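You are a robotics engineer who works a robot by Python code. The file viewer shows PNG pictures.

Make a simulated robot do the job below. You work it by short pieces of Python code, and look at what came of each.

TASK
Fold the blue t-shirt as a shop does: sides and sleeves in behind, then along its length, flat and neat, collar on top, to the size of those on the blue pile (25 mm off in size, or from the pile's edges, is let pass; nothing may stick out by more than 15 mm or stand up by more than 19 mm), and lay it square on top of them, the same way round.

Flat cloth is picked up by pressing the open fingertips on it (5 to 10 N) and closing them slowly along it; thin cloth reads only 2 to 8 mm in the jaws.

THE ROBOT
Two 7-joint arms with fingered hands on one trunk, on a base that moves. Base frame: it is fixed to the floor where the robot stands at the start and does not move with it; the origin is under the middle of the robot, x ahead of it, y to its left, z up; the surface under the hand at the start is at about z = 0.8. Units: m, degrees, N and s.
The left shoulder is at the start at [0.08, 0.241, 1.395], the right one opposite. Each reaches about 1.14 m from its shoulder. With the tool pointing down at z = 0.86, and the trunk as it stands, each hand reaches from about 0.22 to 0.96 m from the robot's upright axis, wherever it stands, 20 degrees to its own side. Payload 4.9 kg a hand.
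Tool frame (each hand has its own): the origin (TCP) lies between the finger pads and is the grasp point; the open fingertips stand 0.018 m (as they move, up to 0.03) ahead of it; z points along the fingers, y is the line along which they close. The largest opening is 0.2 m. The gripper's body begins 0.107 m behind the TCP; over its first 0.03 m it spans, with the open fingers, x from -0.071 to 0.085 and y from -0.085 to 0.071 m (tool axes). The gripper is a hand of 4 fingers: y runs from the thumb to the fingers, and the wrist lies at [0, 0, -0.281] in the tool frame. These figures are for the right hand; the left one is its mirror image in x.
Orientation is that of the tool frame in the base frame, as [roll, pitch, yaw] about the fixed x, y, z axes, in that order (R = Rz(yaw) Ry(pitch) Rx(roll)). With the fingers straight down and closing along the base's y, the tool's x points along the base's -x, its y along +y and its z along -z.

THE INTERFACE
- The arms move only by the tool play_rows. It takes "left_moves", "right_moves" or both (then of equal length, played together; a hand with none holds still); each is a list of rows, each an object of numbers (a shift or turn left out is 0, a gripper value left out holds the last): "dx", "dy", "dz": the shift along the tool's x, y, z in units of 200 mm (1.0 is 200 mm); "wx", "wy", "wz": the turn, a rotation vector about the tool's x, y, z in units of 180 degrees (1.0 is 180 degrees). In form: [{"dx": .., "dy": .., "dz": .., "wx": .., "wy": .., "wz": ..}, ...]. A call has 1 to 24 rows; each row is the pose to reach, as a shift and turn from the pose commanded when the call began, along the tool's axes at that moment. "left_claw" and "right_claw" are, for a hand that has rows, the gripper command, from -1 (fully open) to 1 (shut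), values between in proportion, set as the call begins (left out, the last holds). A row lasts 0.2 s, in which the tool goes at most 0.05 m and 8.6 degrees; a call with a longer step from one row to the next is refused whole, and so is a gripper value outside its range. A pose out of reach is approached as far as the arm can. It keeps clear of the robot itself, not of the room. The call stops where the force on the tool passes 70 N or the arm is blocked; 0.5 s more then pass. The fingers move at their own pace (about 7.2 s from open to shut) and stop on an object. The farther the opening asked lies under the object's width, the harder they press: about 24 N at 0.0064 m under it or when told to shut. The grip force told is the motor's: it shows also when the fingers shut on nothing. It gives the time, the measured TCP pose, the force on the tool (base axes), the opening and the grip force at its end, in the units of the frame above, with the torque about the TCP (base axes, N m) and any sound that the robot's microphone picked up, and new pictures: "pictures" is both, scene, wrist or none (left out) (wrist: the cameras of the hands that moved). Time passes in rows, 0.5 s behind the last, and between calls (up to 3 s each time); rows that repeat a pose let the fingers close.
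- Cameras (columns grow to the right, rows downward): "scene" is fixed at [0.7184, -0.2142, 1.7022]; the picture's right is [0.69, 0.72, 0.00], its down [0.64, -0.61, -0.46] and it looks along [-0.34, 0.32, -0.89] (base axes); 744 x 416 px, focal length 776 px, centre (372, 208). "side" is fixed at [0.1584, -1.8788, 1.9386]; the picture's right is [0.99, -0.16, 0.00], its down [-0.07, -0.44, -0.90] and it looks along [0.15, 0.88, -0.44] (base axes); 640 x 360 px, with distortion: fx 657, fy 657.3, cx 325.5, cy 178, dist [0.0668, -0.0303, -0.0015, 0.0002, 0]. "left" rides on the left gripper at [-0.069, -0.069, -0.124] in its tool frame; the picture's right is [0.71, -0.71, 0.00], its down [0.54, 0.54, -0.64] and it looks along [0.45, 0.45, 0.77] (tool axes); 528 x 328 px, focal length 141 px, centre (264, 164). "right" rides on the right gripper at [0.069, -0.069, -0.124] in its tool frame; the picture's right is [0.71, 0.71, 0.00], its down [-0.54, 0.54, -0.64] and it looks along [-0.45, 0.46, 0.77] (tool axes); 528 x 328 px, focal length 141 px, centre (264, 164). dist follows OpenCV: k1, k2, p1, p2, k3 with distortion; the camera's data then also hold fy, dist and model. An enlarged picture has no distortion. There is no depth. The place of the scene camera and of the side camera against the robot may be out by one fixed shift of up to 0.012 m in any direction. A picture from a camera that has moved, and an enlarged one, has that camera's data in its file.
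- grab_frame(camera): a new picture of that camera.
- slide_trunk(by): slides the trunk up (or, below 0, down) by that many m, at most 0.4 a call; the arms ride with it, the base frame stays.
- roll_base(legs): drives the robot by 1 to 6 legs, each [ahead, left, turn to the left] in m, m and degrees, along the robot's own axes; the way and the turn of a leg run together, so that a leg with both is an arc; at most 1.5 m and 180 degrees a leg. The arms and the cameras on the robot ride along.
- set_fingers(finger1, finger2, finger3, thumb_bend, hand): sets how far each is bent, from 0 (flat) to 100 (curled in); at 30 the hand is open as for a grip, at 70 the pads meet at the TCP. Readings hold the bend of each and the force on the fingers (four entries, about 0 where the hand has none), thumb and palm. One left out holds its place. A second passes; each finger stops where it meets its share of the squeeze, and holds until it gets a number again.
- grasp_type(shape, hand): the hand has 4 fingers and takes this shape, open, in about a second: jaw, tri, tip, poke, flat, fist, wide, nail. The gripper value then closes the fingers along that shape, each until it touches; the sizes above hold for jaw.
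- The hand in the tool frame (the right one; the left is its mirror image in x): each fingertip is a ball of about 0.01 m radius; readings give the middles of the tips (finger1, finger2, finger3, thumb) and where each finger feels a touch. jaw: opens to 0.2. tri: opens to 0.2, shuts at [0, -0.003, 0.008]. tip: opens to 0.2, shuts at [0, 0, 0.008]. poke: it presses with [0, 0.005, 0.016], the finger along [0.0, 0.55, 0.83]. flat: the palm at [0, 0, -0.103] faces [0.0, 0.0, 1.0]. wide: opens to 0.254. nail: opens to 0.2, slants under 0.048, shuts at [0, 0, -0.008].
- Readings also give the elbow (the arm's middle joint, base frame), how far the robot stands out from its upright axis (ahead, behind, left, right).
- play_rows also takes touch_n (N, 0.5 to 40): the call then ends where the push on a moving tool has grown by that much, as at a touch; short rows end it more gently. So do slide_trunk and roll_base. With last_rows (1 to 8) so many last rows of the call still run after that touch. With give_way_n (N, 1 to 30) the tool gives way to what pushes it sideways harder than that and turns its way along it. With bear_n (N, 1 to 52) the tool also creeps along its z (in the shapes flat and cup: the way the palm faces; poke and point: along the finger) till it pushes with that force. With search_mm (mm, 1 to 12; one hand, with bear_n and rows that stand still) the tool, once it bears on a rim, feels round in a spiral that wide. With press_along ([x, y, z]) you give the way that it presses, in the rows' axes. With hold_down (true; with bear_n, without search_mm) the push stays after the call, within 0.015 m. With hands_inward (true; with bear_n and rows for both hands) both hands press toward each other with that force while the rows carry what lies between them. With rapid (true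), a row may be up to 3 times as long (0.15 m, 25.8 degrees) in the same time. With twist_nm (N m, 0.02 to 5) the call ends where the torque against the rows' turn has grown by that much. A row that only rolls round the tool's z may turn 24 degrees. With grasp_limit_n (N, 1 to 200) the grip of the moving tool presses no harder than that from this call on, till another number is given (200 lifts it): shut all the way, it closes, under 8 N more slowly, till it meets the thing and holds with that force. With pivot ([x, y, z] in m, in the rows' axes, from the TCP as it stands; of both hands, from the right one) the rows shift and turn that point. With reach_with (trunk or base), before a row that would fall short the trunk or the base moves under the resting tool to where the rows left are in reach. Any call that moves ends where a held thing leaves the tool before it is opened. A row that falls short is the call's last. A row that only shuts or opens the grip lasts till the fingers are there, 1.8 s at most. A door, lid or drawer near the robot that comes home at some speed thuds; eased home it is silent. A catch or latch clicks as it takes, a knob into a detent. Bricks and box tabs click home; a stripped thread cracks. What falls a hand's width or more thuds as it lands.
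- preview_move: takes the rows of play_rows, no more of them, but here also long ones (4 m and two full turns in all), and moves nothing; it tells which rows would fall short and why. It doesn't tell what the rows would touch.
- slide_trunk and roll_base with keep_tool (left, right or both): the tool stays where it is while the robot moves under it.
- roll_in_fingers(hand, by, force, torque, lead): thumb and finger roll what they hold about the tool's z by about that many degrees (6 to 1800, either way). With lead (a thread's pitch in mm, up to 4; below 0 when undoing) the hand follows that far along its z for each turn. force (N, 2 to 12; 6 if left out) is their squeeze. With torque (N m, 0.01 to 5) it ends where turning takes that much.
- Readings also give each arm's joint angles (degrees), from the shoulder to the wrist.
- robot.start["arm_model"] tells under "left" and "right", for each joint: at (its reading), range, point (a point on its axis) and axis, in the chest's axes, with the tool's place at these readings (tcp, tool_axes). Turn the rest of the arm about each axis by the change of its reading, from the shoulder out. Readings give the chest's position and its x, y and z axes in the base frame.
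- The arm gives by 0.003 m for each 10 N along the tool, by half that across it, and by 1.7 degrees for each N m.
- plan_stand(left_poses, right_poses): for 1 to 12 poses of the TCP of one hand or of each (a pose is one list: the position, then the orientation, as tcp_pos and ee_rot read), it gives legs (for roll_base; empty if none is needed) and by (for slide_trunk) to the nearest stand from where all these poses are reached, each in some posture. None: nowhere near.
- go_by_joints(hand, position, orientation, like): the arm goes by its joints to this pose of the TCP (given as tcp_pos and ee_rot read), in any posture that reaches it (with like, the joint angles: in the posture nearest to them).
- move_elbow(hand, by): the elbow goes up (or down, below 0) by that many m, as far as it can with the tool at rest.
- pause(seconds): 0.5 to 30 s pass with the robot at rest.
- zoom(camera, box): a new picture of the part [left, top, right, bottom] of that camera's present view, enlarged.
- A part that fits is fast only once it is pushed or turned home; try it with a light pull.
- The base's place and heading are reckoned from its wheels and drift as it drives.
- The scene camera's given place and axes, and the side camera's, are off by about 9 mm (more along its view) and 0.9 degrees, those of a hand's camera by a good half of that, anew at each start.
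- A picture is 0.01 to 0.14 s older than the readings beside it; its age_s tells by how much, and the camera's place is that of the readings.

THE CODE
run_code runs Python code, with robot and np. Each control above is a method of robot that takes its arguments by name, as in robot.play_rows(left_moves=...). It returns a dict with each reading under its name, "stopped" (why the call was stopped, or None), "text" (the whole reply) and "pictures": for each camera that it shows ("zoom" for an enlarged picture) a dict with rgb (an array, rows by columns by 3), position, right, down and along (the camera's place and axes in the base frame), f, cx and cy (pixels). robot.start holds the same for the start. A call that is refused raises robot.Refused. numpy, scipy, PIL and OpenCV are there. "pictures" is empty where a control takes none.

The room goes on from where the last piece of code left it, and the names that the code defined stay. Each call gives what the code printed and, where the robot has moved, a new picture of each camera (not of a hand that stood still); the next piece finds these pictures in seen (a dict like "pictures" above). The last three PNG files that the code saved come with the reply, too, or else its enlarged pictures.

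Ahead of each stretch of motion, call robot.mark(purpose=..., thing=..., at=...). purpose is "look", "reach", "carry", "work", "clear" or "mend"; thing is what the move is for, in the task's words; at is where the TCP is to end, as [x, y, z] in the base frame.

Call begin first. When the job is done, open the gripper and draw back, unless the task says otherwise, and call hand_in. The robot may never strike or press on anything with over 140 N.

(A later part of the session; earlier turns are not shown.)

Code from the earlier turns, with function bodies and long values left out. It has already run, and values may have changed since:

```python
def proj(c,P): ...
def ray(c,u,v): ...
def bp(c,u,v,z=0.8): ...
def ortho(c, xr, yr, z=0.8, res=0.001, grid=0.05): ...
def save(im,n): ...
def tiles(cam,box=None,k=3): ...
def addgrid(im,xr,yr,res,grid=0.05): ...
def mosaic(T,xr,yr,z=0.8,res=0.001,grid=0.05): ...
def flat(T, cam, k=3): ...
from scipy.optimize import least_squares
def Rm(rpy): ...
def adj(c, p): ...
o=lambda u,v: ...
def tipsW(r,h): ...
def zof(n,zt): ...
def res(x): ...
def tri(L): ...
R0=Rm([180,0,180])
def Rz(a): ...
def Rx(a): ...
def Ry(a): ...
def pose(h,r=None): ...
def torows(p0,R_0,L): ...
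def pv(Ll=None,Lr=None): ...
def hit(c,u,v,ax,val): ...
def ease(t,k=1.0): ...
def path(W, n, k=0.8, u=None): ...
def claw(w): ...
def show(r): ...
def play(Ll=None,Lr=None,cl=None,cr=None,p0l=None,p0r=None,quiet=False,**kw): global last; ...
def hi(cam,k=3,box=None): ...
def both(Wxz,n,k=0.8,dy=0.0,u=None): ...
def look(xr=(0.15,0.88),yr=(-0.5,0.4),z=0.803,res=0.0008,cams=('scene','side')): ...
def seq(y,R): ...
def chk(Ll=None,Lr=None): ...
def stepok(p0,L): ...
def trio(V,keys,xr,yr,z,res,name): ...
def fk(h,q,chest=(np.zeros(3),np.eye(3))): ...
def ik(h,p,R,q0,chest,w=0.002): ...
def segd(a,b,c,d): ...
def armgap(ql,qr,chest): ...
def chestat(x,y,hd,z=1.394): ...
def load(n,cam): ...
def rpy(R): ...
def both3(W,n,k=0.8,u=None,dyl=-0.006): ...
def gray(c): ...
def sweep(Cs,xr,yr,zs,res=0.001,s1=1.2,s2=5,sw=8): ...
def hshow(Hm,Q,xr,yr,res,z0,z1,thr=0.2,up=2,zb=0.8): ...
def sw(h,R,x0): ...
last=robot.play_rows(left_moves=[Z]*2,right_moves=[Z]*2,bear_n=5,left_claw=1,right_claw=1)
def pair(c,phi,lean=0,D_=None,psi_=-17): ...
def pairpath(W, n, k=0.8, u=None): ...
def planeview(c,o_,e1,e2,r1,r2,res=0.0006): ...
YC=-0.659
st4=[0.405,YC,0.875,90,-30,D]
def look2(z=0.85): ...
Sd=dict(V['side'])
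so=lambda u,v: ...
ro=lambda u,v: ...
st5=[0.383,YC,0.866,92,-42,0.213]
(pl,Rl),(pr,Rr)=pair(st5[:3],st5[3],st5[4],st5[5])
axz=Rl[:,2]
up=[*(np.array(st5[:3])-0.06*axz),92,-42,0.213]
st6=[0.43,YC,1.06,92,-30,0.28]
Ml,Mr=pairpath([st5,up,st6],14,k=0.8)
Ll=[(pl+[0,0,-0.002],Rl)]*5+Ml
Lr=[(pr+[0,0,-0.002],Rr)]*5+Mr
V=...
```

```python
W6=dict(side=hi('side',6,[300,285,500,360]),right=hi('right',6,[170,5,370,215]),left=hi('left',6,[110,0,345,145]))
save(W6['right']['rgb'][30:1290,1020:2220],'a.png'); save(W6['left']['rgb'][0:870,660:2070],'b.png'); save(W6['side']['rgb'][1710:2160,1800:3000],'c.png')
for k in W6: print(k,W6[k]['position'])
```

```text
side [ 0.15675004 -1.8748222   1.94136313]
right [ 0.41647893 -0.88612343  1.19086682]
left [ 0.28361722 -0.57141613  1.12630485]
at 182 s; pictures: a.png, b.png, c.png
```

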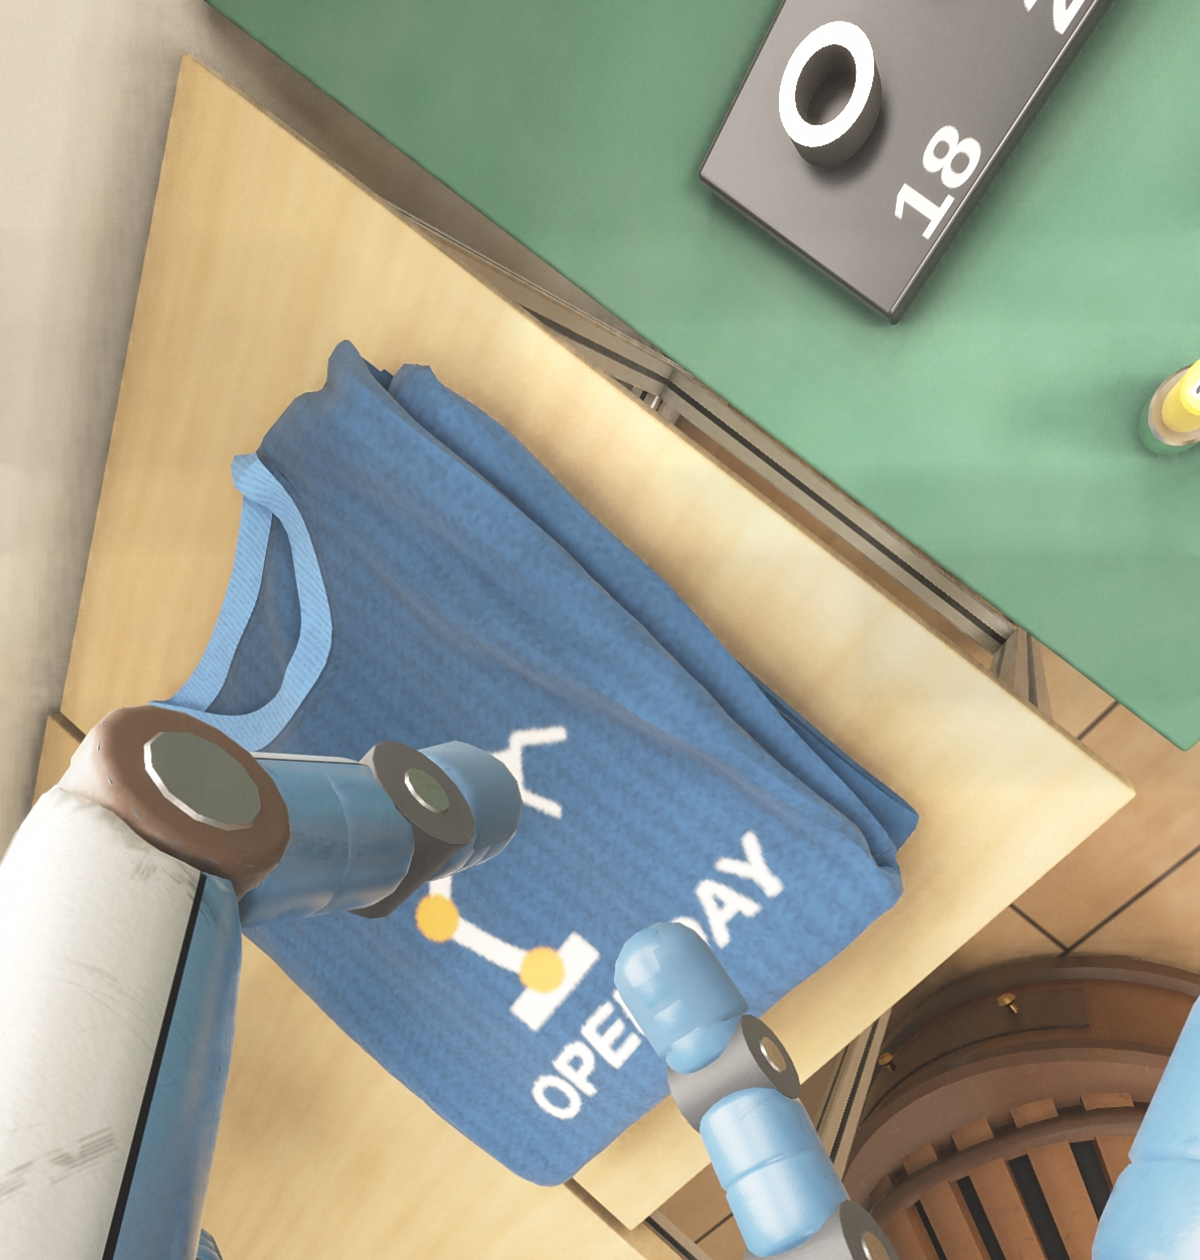

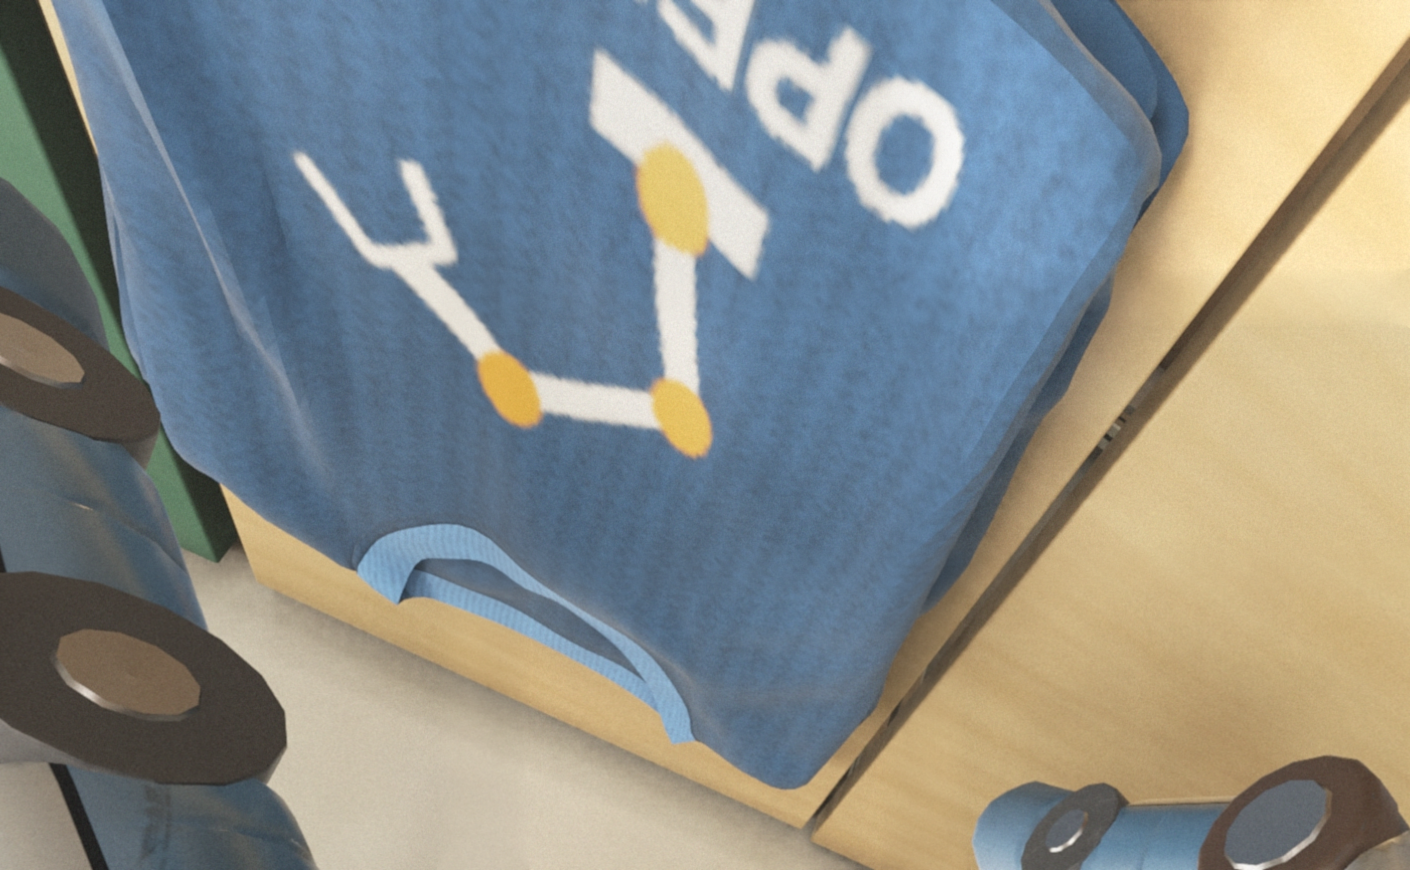

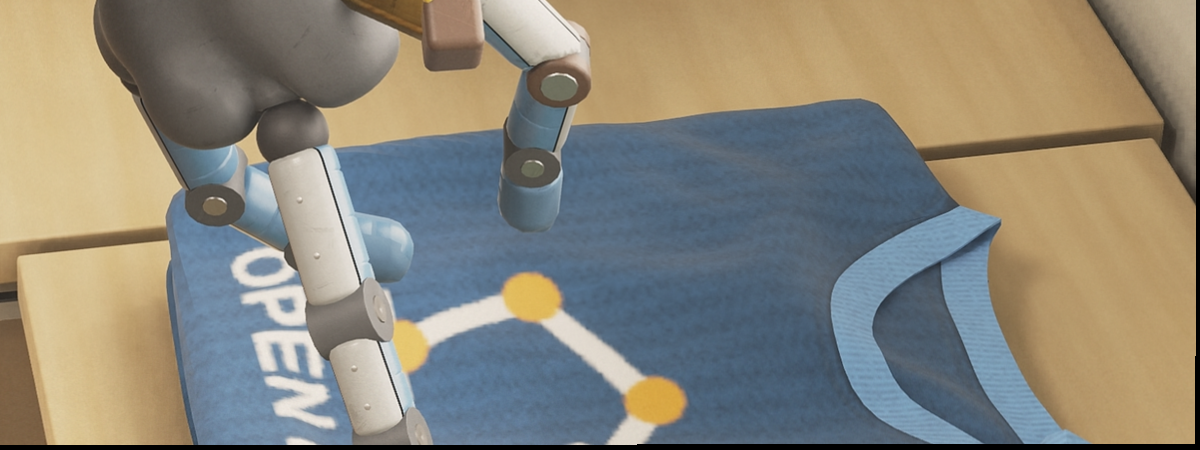

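```python
r6=lambda u,v:(1020+u,30+v); l6=lambda u,v:(660+u,v); s6=lambda u,v:(1800+u,1710+v)
ob={'right':dict(Ufm=r6(185,53),Unm=r6(1135,793),Unp=r6(633,1229),Tfm=r6(50,713),d2=r6(437,917),d3=r6(542,969),f1=r6(565,733),f2=r6(559,812),r1=r6(577,932),r2=r6(600,954),r3=r6(511,1008),r4=r6(535,1031),O=r6(556,1096),cm=r6(232,461)),
'left':dict(Ufm=l6(258,581),Ufp=l6(803,829),Tfm=l6(812,842),d1=l6(510,389),d2=l6(682,418),d3=l6(672,199),f1=l6(297,153),f2=l6(408,160),r1=l6(589,125),r2=l6(598,48),r3=l6(755,279),r4=l6(769,213),O=l6(903,152),cm=l6(398,604),cp=l6(674,744)),
'side':dict(Ufp=s6(1153,139),Unp=s6(17,257),Tfm=s6(1162,123),d1=s6(655,400),d2=s6(532,296),cp=s6(1001,219))}
def ba(C,ob,prior={'side':(0.008,0.004)},pd=(0.003,0.004)):
    cs=list(ob); nm=sorted({n for c in cs for n in ob[c]}); x0=[]
    for n in nm:
        c=[c for c in cs if n in ob[c]][0]; x0+=list(bp(C[c],*ob[c][n],0.8 if n[0] in 'TU' else 0.857))
    k=6*len(cs); x0=np.r_[np.zeros(k),x0]
    def f(x):
        r=[]
        for i,c in enumerate(cs):
            A=adj(C[c],x[6*i:6*i+6]); s=prior.get(c,pd); r+=list(x[6*i:6*i+3]/s[0])+list(x[6*i+3:6*i+6]/s[1])
            for n,uv in ob[c].items(): j=nm.index(n); r+=list((proj(A,x[k+3*j:k+3+3*j])-uv)/2)
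        for j,n in enumerate(nm):
            if n[0] in 'TU': r.append((x[k+2+3*j]-0.8)/0.0007)
        return np.array(r)
    s=least_squares(f,x0); x=s.x; print('rms',np.sqrt(np.mean(s.fun**2)))
    for i,c in enumerate(cs): print(c,np.round(x[6*i:6*i+3]*1000,1),np.round(np.degrees(x[6*i+3:6*i+6]),2))
    P={n:x[k+3*j:k+3+3*j] for j,n in enumerate(nm)}
    for n in nm: print(n,np.round(P[n],4))
    return {c:adj(C[c],x[6*i:6*i+6]) for i,c in enumerate(cs)},P
B6,P6=ba(W6,ob)
xr,yr=(0.35,0.77),(-0.84,-0.48); zs=np.arange(0.825,0.89,0.0007); ims=[]
for pr_ in (('left','right'),('right','side'),('left','side')):
    Hm,Q,_,_=sweep([B6[k] for k in pr_],xr,yr,zs,s1=1.0,s2=4,sw=7); ims.append(hshow(Hm,Q,xr,yr,0.001,0.83,0.885,0.25,zb=0.8))
save(np.hstack(ims),'a.png')
save(np.hstack([ortho(B6[k],xr,yr,z=0.857,res=0.0005) for k in ('right','left')]),'b.png')
```

```text
rms 0.34443557705854366
right [-1.9  1.1 -1.4] [-0.05 -0.01  0.  ]
left [-0.3 -1.5 -0.3] [ 0.09 -0.01  0.17]
side [-0.5  1.9  1. ] [ 0.05 -0.   -0.12]
O [ 0.4163 -0.5807  0.8642]
Tfm [ 0.8675 -0.4665  0.8   ]
Ufm [ 0.8578 -0.8453  0.8002]
Ufp [ 0.8581 -0.4777  0.7998]
Unm [ 0.3256 -0.8463  0.8   ]
Unp [ 0.3234 -0.4797  0.8   ]
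cm [ 0.7264 -0.7303  0.8531]
cp [ 0.74   -0.5834  0.8507]
d1 [ 0.5589 -0.6765  0.855 ]
d2 [ 0.5222 -0.6167  0.8639]
d3 [ 0.4635 -0.6327  0.859 ]
f1 [ 0.518  -0.7361  0.8575]
f2 [ 0.5005 -0.7048  0.8568]
r1 [ 0.4633 -0.6577  0.8532]
r2 [ 0.4465 -0.6574  0.8523]
r3 [ 0.4639 -0.6057  0.8662]
r4 [ 0.4461 -0.6065  0.867 ]
at 182 s; pictures: b.png
```

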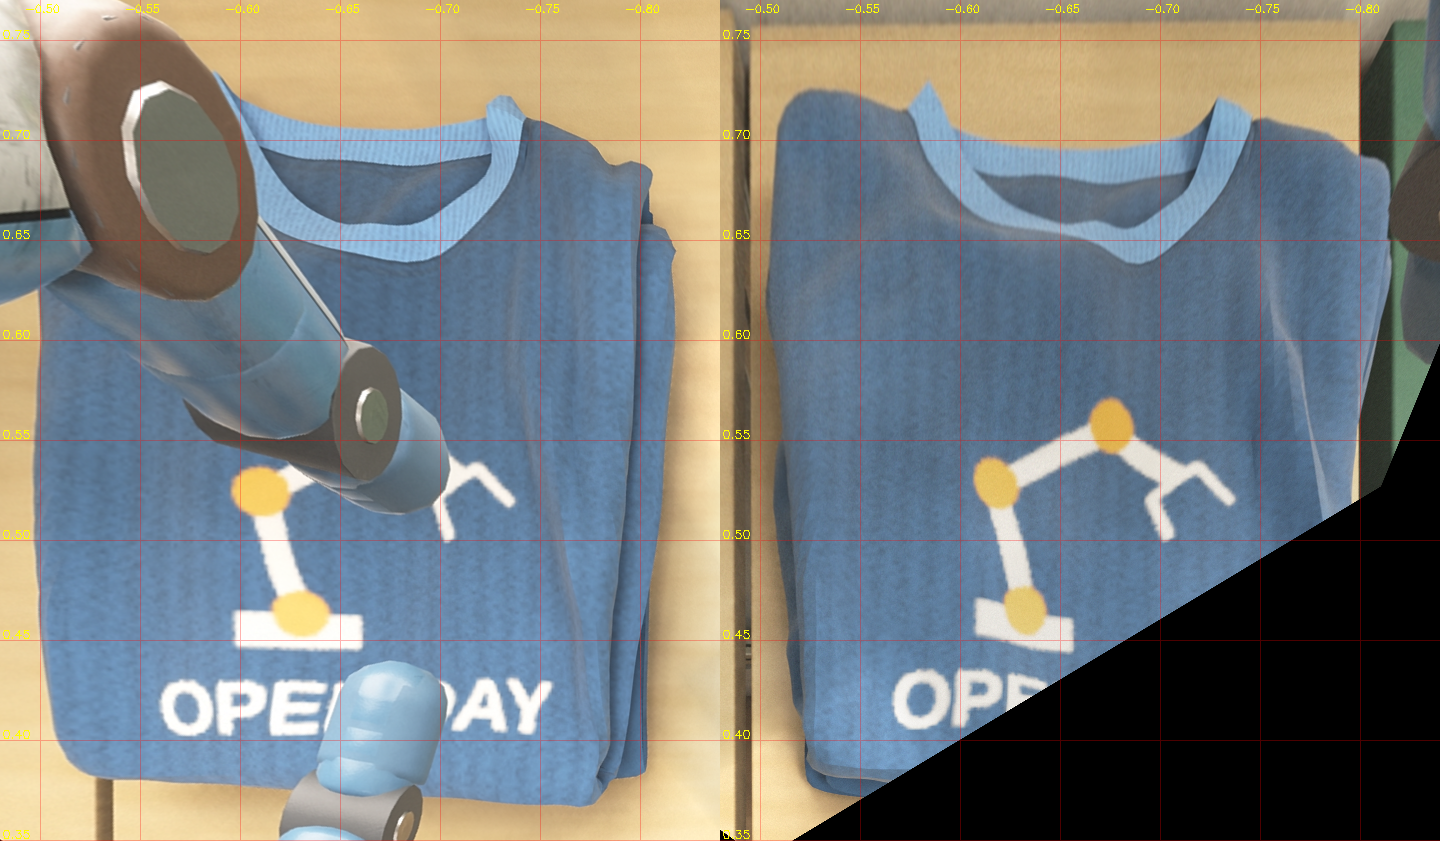

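View /workdir/runs/start0/a.png

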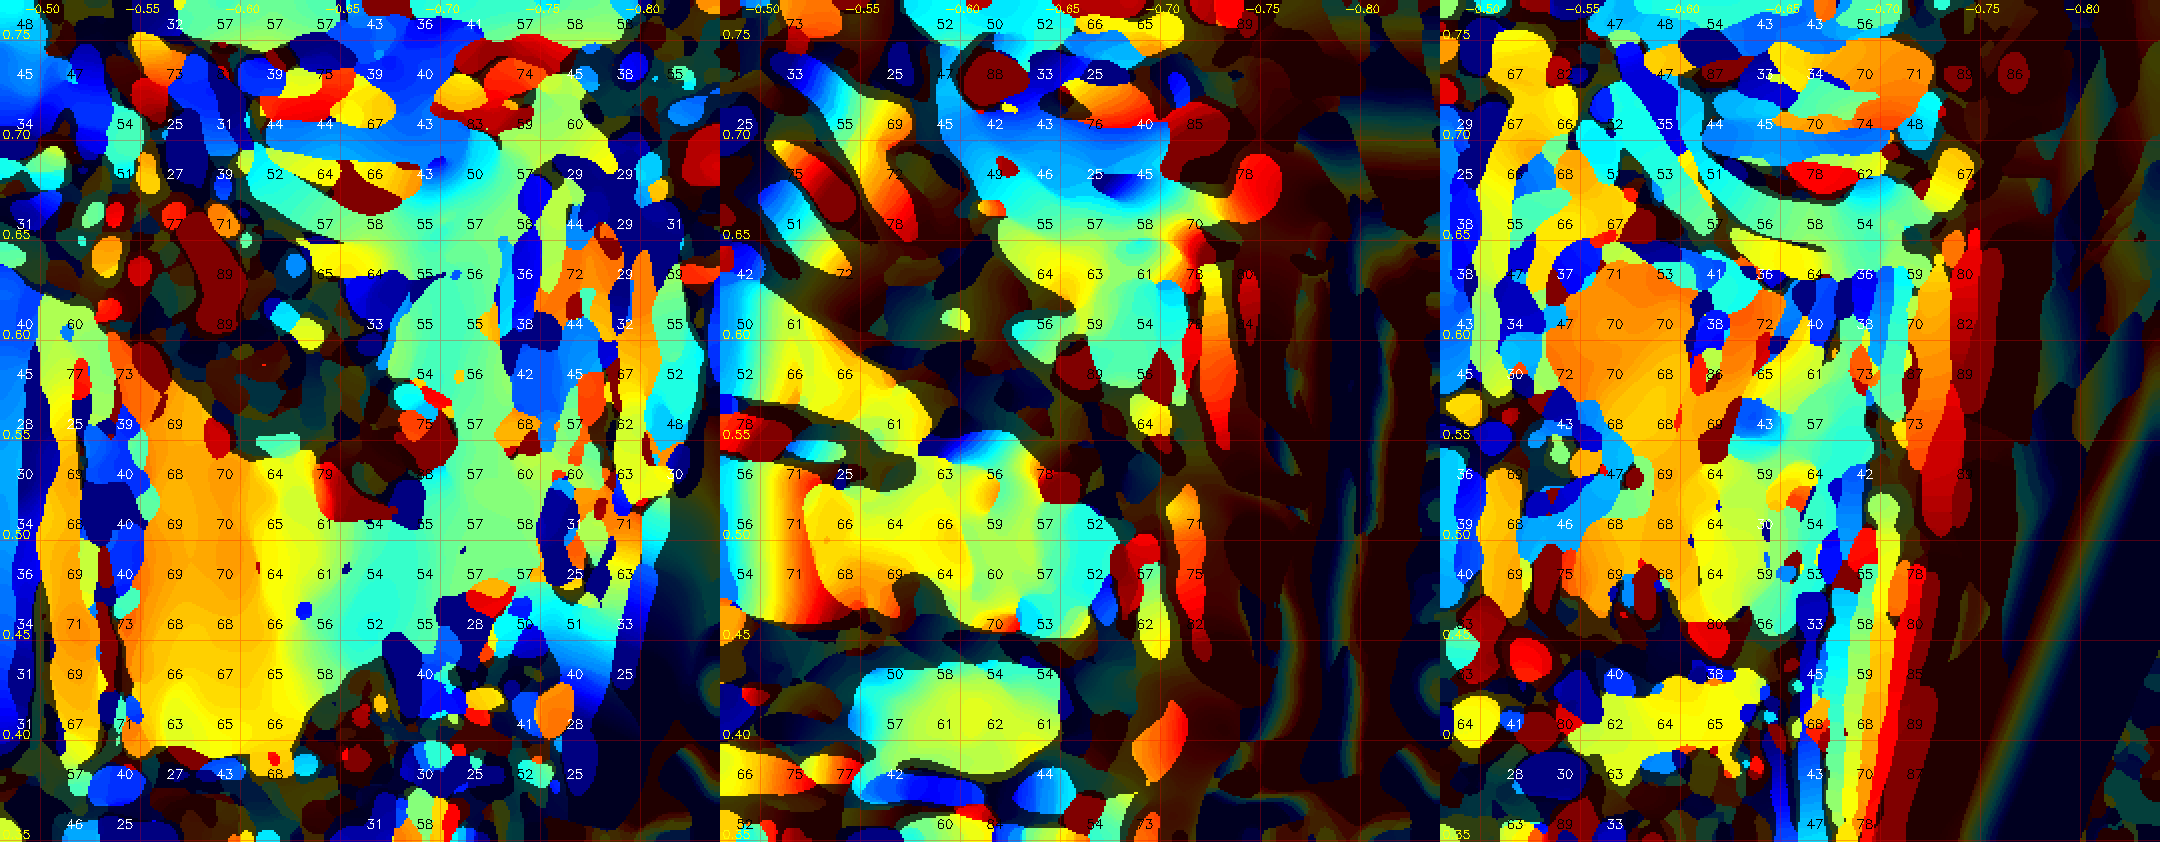

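```python
robot.mark(purpose='reach',thing='folded blue t-shirt: its sides, to even them with the pile',at=[0.55,-0.46,0.86])
RLe=Ry(-15)@Rz(195)@R0
RRe=Ry(-15)@Rz(15)@R0
Ll=path([pose('left'),((0.50,-0.455,0.99),RLe)],12); Lr=path([pose('right'),((0.49,-0.775,1.03),RRe)],12)
print(stepok(pose('left'),Ll),stepok(pose('right'),Lr))
if chk(Ll,Lr):
    play(Ll,Lr,claw(0.08),claw(0.08))
```

```text
(np.float64(0.013988962387283753), np.float64(7.112036718450696)) (np.float64(0.007752046626196207), np.float64(7.123971006238034))
every row is in reach

left p [0.5, -0.4565, 0.9892] rot [175.8, -14.1, 15.6] F [-0.7, 1.4, -0.2] w 0.0792 g 0.0 
   ff [0.1, 0.0, 0.1, 0.0, 0.0, 0.0] tips [[-0.146, 0.0005, -0.013], [0.0, 0.0505, 0.0076], [0.1452, 0.0002, -0.012], [0.0, -0.0501, 0.0079]] 
   q [29.3, 94.4, -111.5, 107.0, 71.9, -68.5, 20.6] elbow [0.378, -0.07, 1.419]
right p [0.4899, -0.7752, 1.0295] rot [-175.8, 14.3, -164.3] F [1.1, 0.6, -0.8] w 0.0805 g 0.1 
   ff [0.1, 0.1, 0.0, 0.1, 0.0, 0.0] tips [[0.1457, 0.0002, -0.0136], [0.0005, 0.0502, 0.0078], [-0.1444, 0.0001, -0.0111], [-0.0005, -0.0503, 0.0082]] 
   q [51.2, 76.5, -90.4, 103.5, 66.8, -81.3, -64.8] elbow [0.069, -1.005, 1.294]
t 185.4 stopped None base [-0.192, -0.3824, -12.1] chest [-0.1832, -0.3855, 1.3991]
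at 185 s; pictures: scene, right, left, side
```

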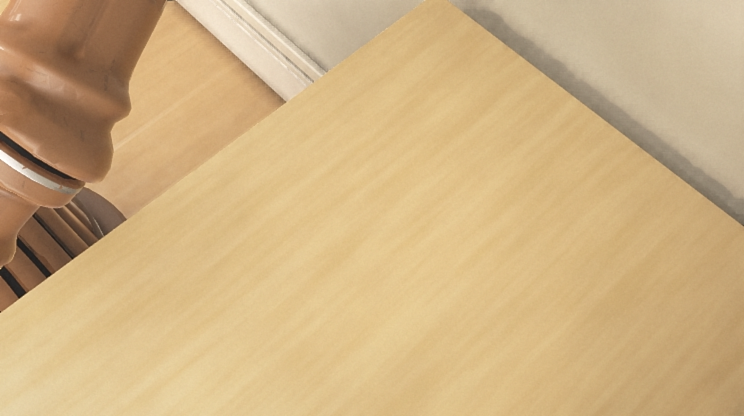

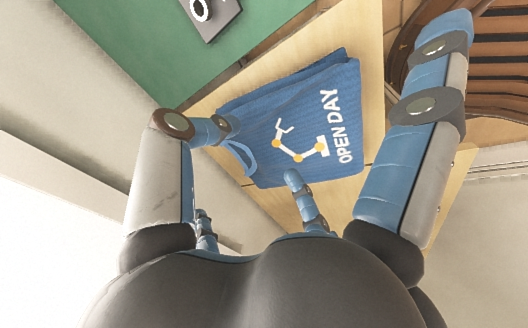

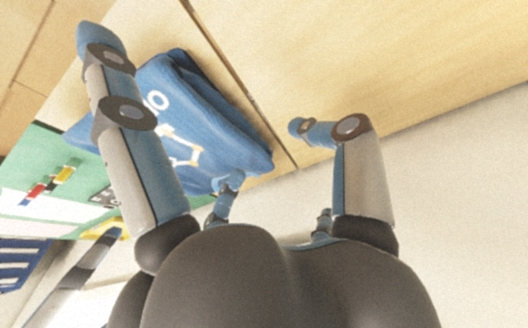

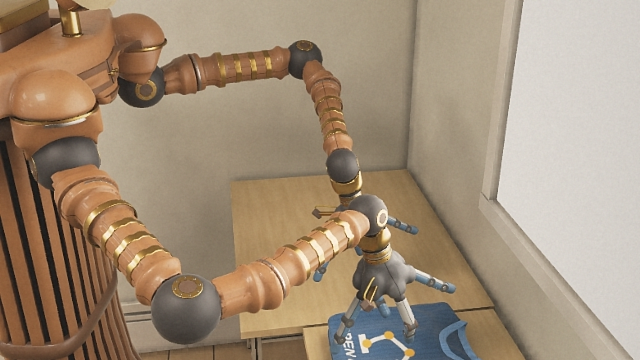

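```python
W7=dict(right=hi('right',6,[200,20,390,210]),left=hi('left',6,[110,20,310,200]))
save(W7['right']['rgb'][120:1260,1200:2340],'r7.png'); save(W7['left']['rgb'][120:1200,660:1860],'l7.png')
xr,yr=(0.33,0.79),(-0.86,-0.45)
save(np.hstack([ortho(W7[k],xr,yr,z=0.85,res=0.0005) for k in ('right','left')]),'o7.png')
for k in W7: print(k,W7[k]['position'])
```

```text
right [ 0.41225601 -0.86007809  1.13850879]
left [ 0.38265156 -0.40550225  1.09266835]
at 185 s; pictures: r7.png, l7.png, o7.png
```

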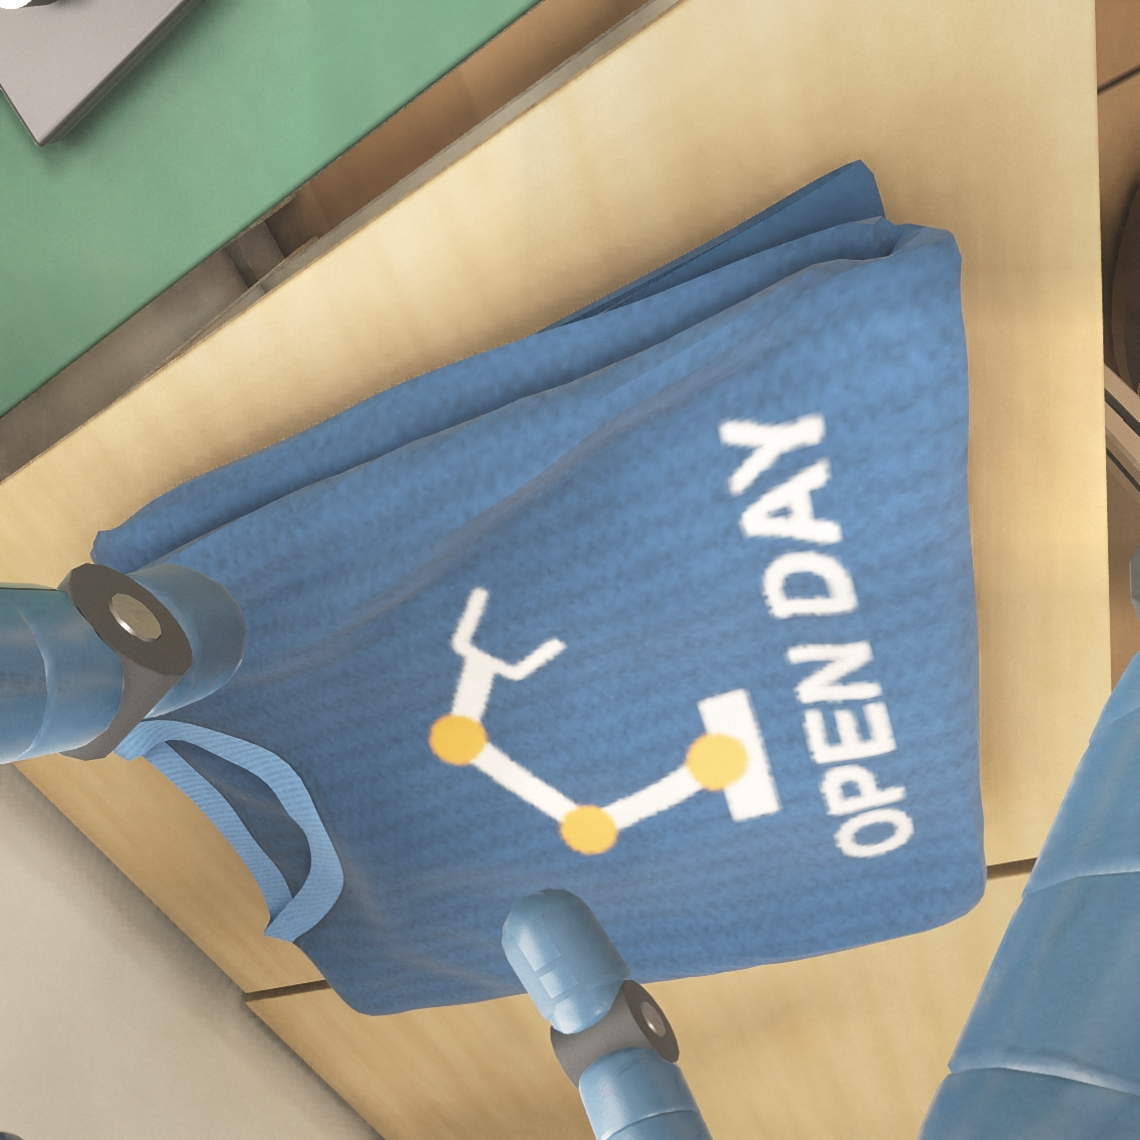

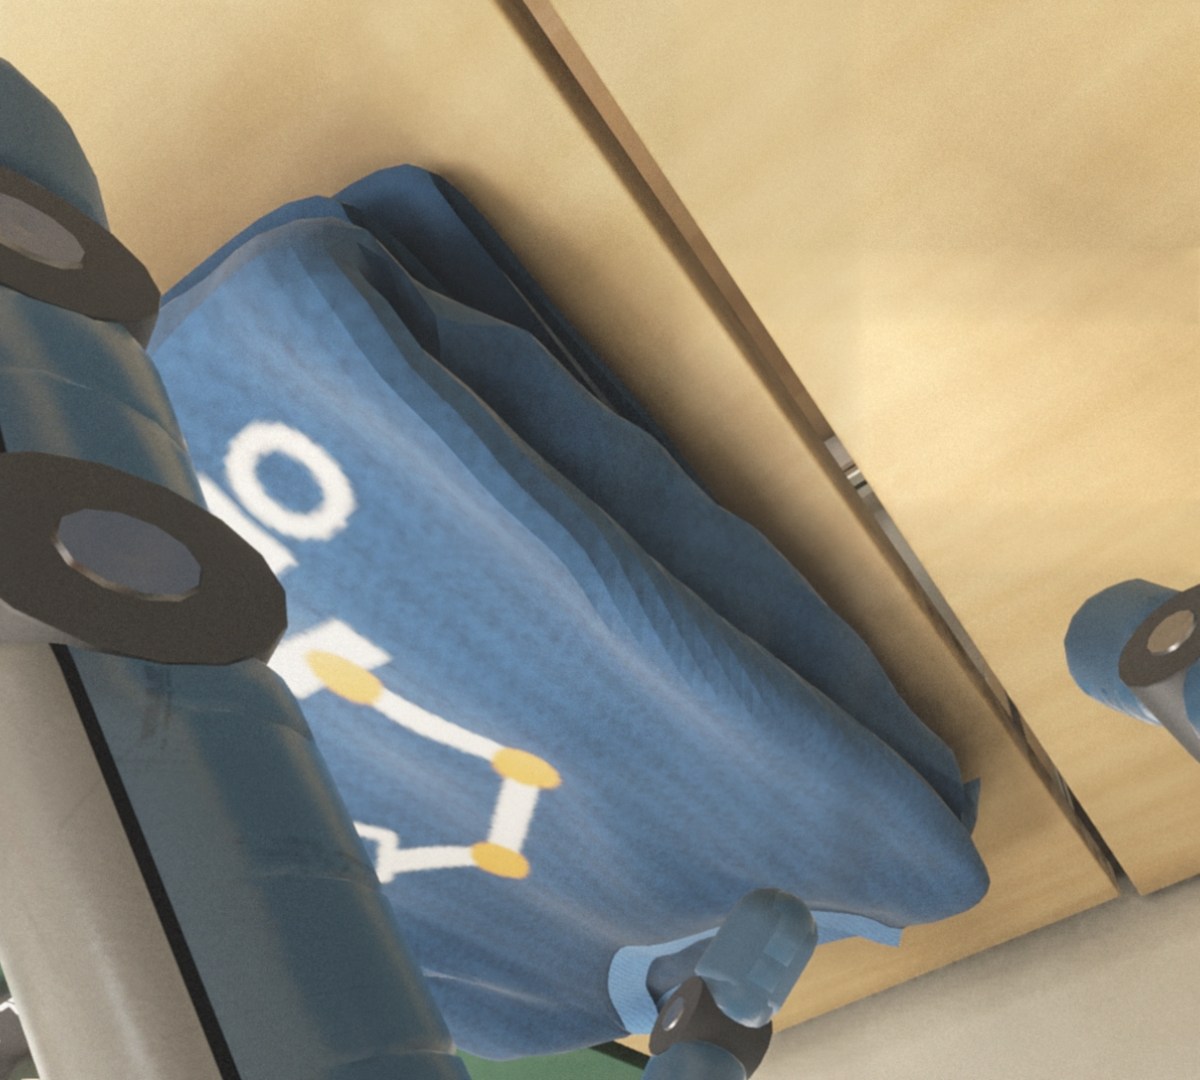

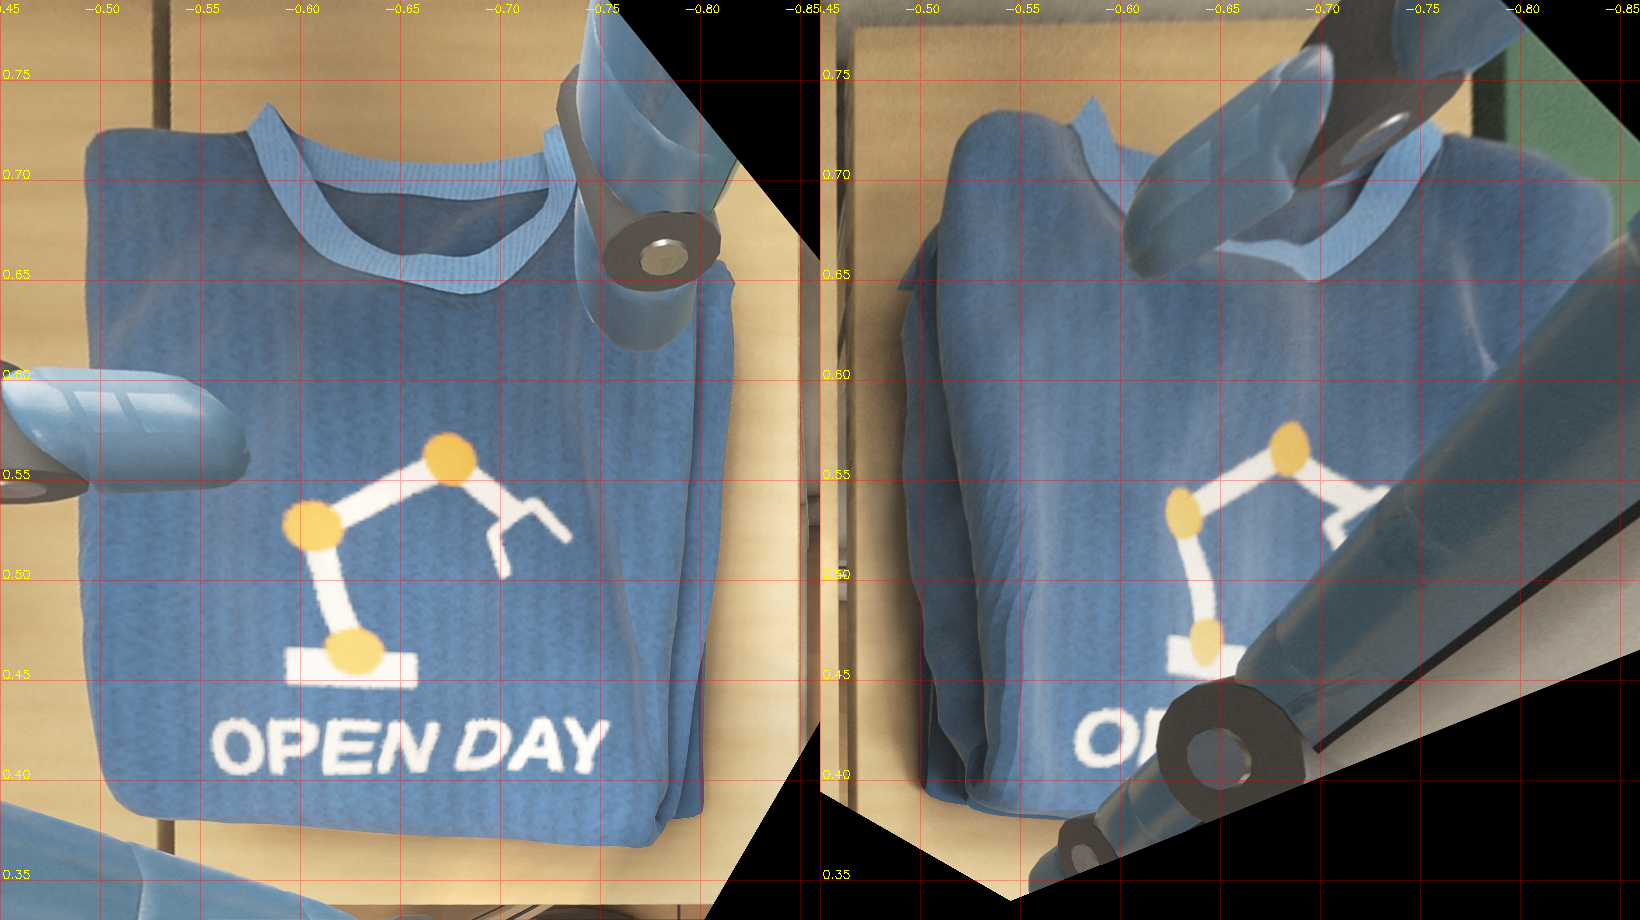

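```python
show(last)
V=dict(side=hi('side',5,[310,270,510,360]),right=hi('right',3),left=hi('left',3),scene=hi('scene',2))
save(V['left']['rgb'],'a.png'); save(V['right']['rgb'],'b.png'); save(V['side']['rgb'][1350:1800,1550:2550],'c.png'); save(V['scene']['rgb'],'d.png')
for k in V: print(k,V[k]['position'],V[k]['rgb'].shape)
```

```text
left p [0.5, -0.4565, 0.9892] rot [175.8, -14.1, 15.6] F [-0.7, 1.4, -0.2] w 0.0792 g 0.0 
   ff [0.1, 0.0, 0.1, 0.0, 0.0, 0.0] tips [[-0.146, 0.0005, -0.013], [0.0, 0.0505, 0.0076], [0.1452, 0.0002, -0.012], [0.0, -0.0501, 0.0079]] 
   q [29.3, 94.4, -111.5, 107.0, 71.9, -68.5, 20.6] elbow [0.378, -0.07, 1.419]
right p [0.4899, -0.7752, 1.0295] rot [-175.8, 14.3, -164.3] F [1.1, 0.6, -0.8] w 0.0805 g 0.1 
   ff [0.1, 0.1, 0.0, 0.1, 0.0, 0.0] tips [[0.1457, 0.0002, -0.0136], [0.0005, 0.0502, 0.0078], [-0.1444, 0.0001, -0.0111], [-0.0005, -0.0503, 0.0082]] 
   q [51.2, 76.5, -90.4, 103.5, 66.8, -81.3, -64.8] elbow [0.069, -1.005, 1.294]
t 185.4 stopped None base [-0.192, -0.3824, -12.1] chest [-0.1832, -0.3855, 1.3991]
side [ 0.15675004 -1.8748222   1.94136313] (1800, 3200, 3)
right [ 0.41225601 -0.86007809  1.13850879] (984, 1584, 3)
left [ 0.38265156 -0.40550225  1.09266835] (984, 1584, 3)
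scene [ 0.71235536 -0.20838256  1.69725673] (832, 1488, 3)
at 185 s; pictures: b.png, c.png, d.png
```

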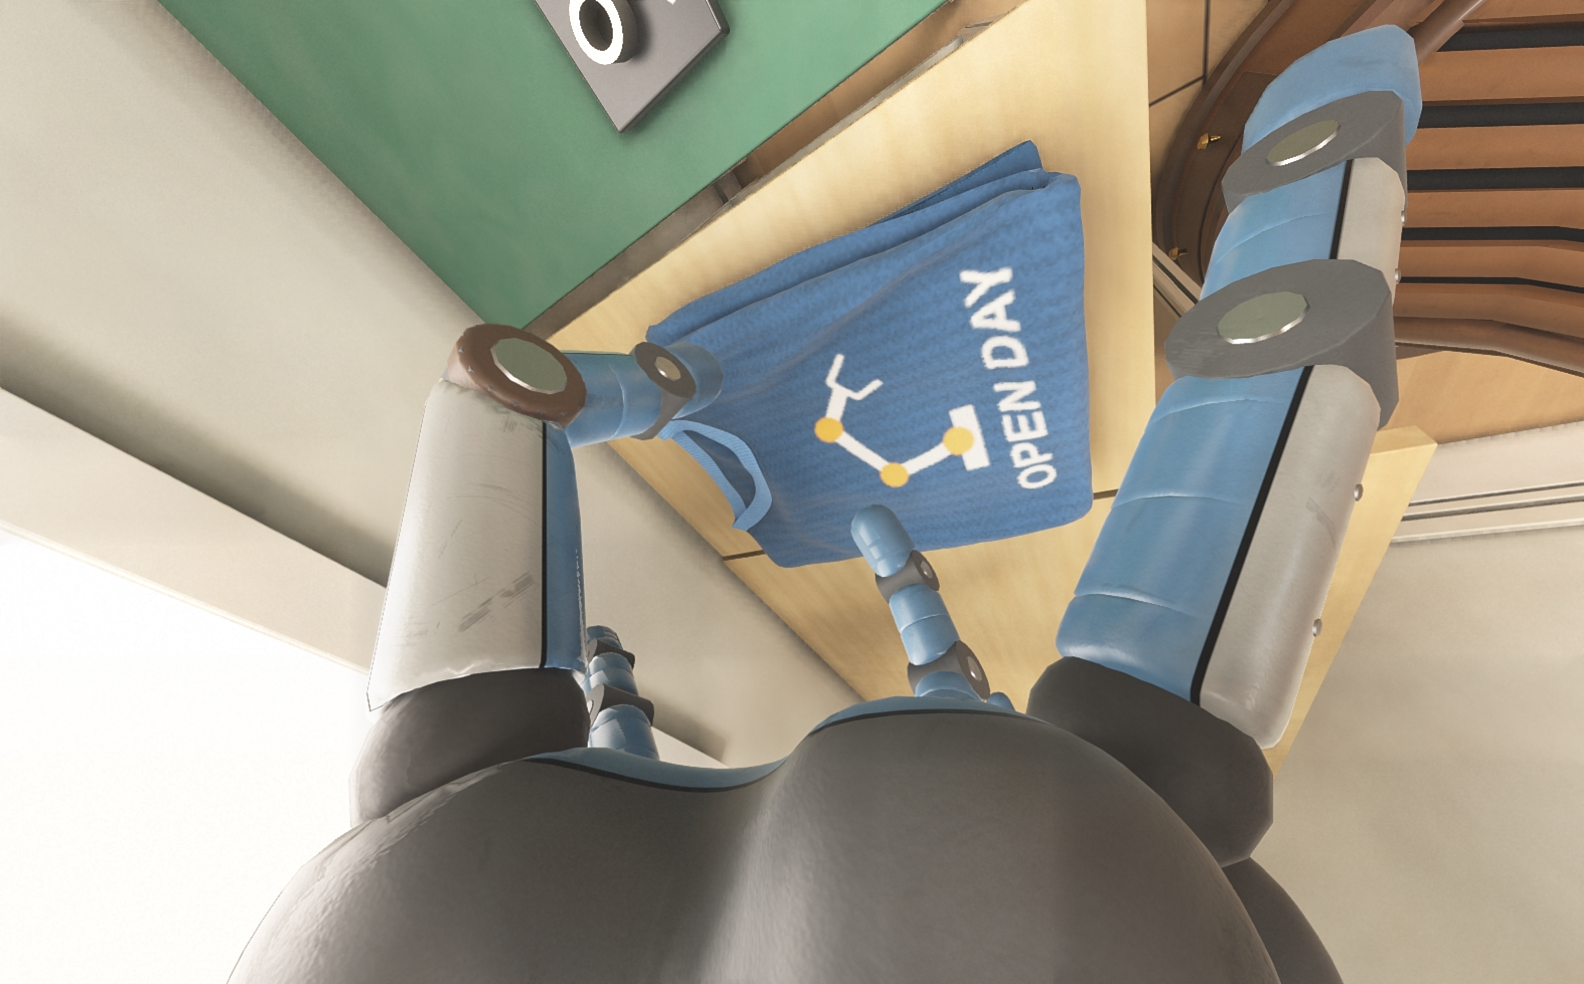

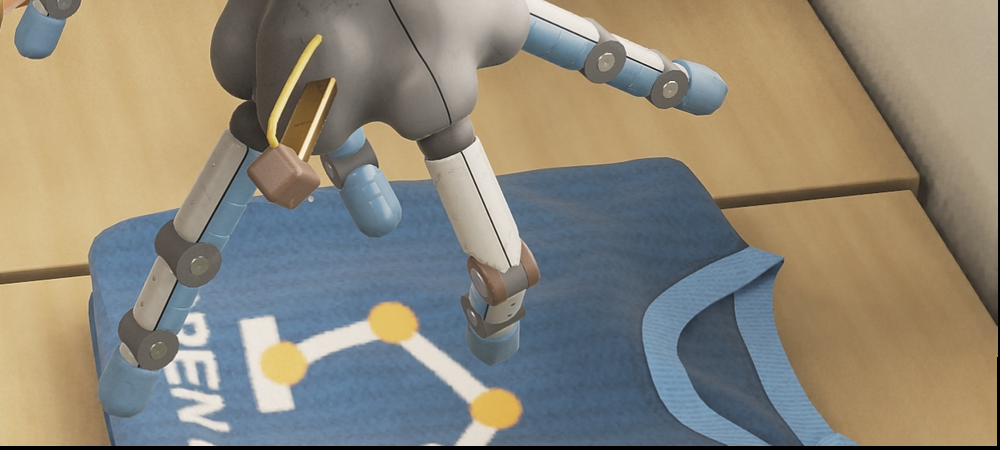

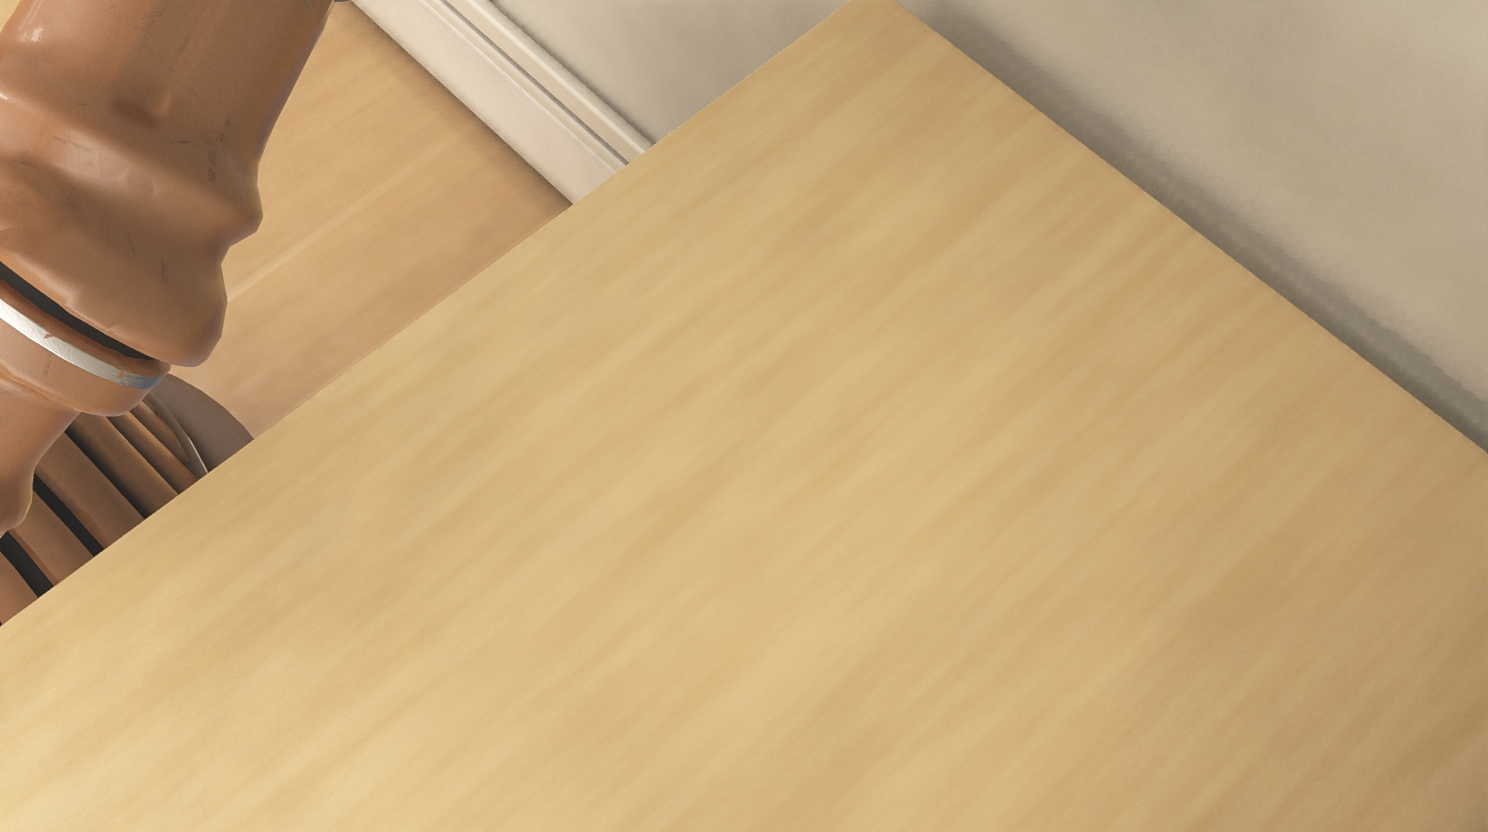

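```python
V['side']=hi('side',6,[310,270,510,360])
save(V['left']['rgb'],'a.png')
print(V['side']['rgb'].shape)
s=hi('side',6,[330,290,500,360])
save(s['rgb'][290*6:360*6,330*6:500*6],'b.png')
r6=hi('right',6,[190,20,400,200]); save(r6['rgb'][120:1200,1140:2400],'c.png')
```

```text
(2160, 3840, 3)
at 185 s; pictures: a.png, b.png, c.png
```

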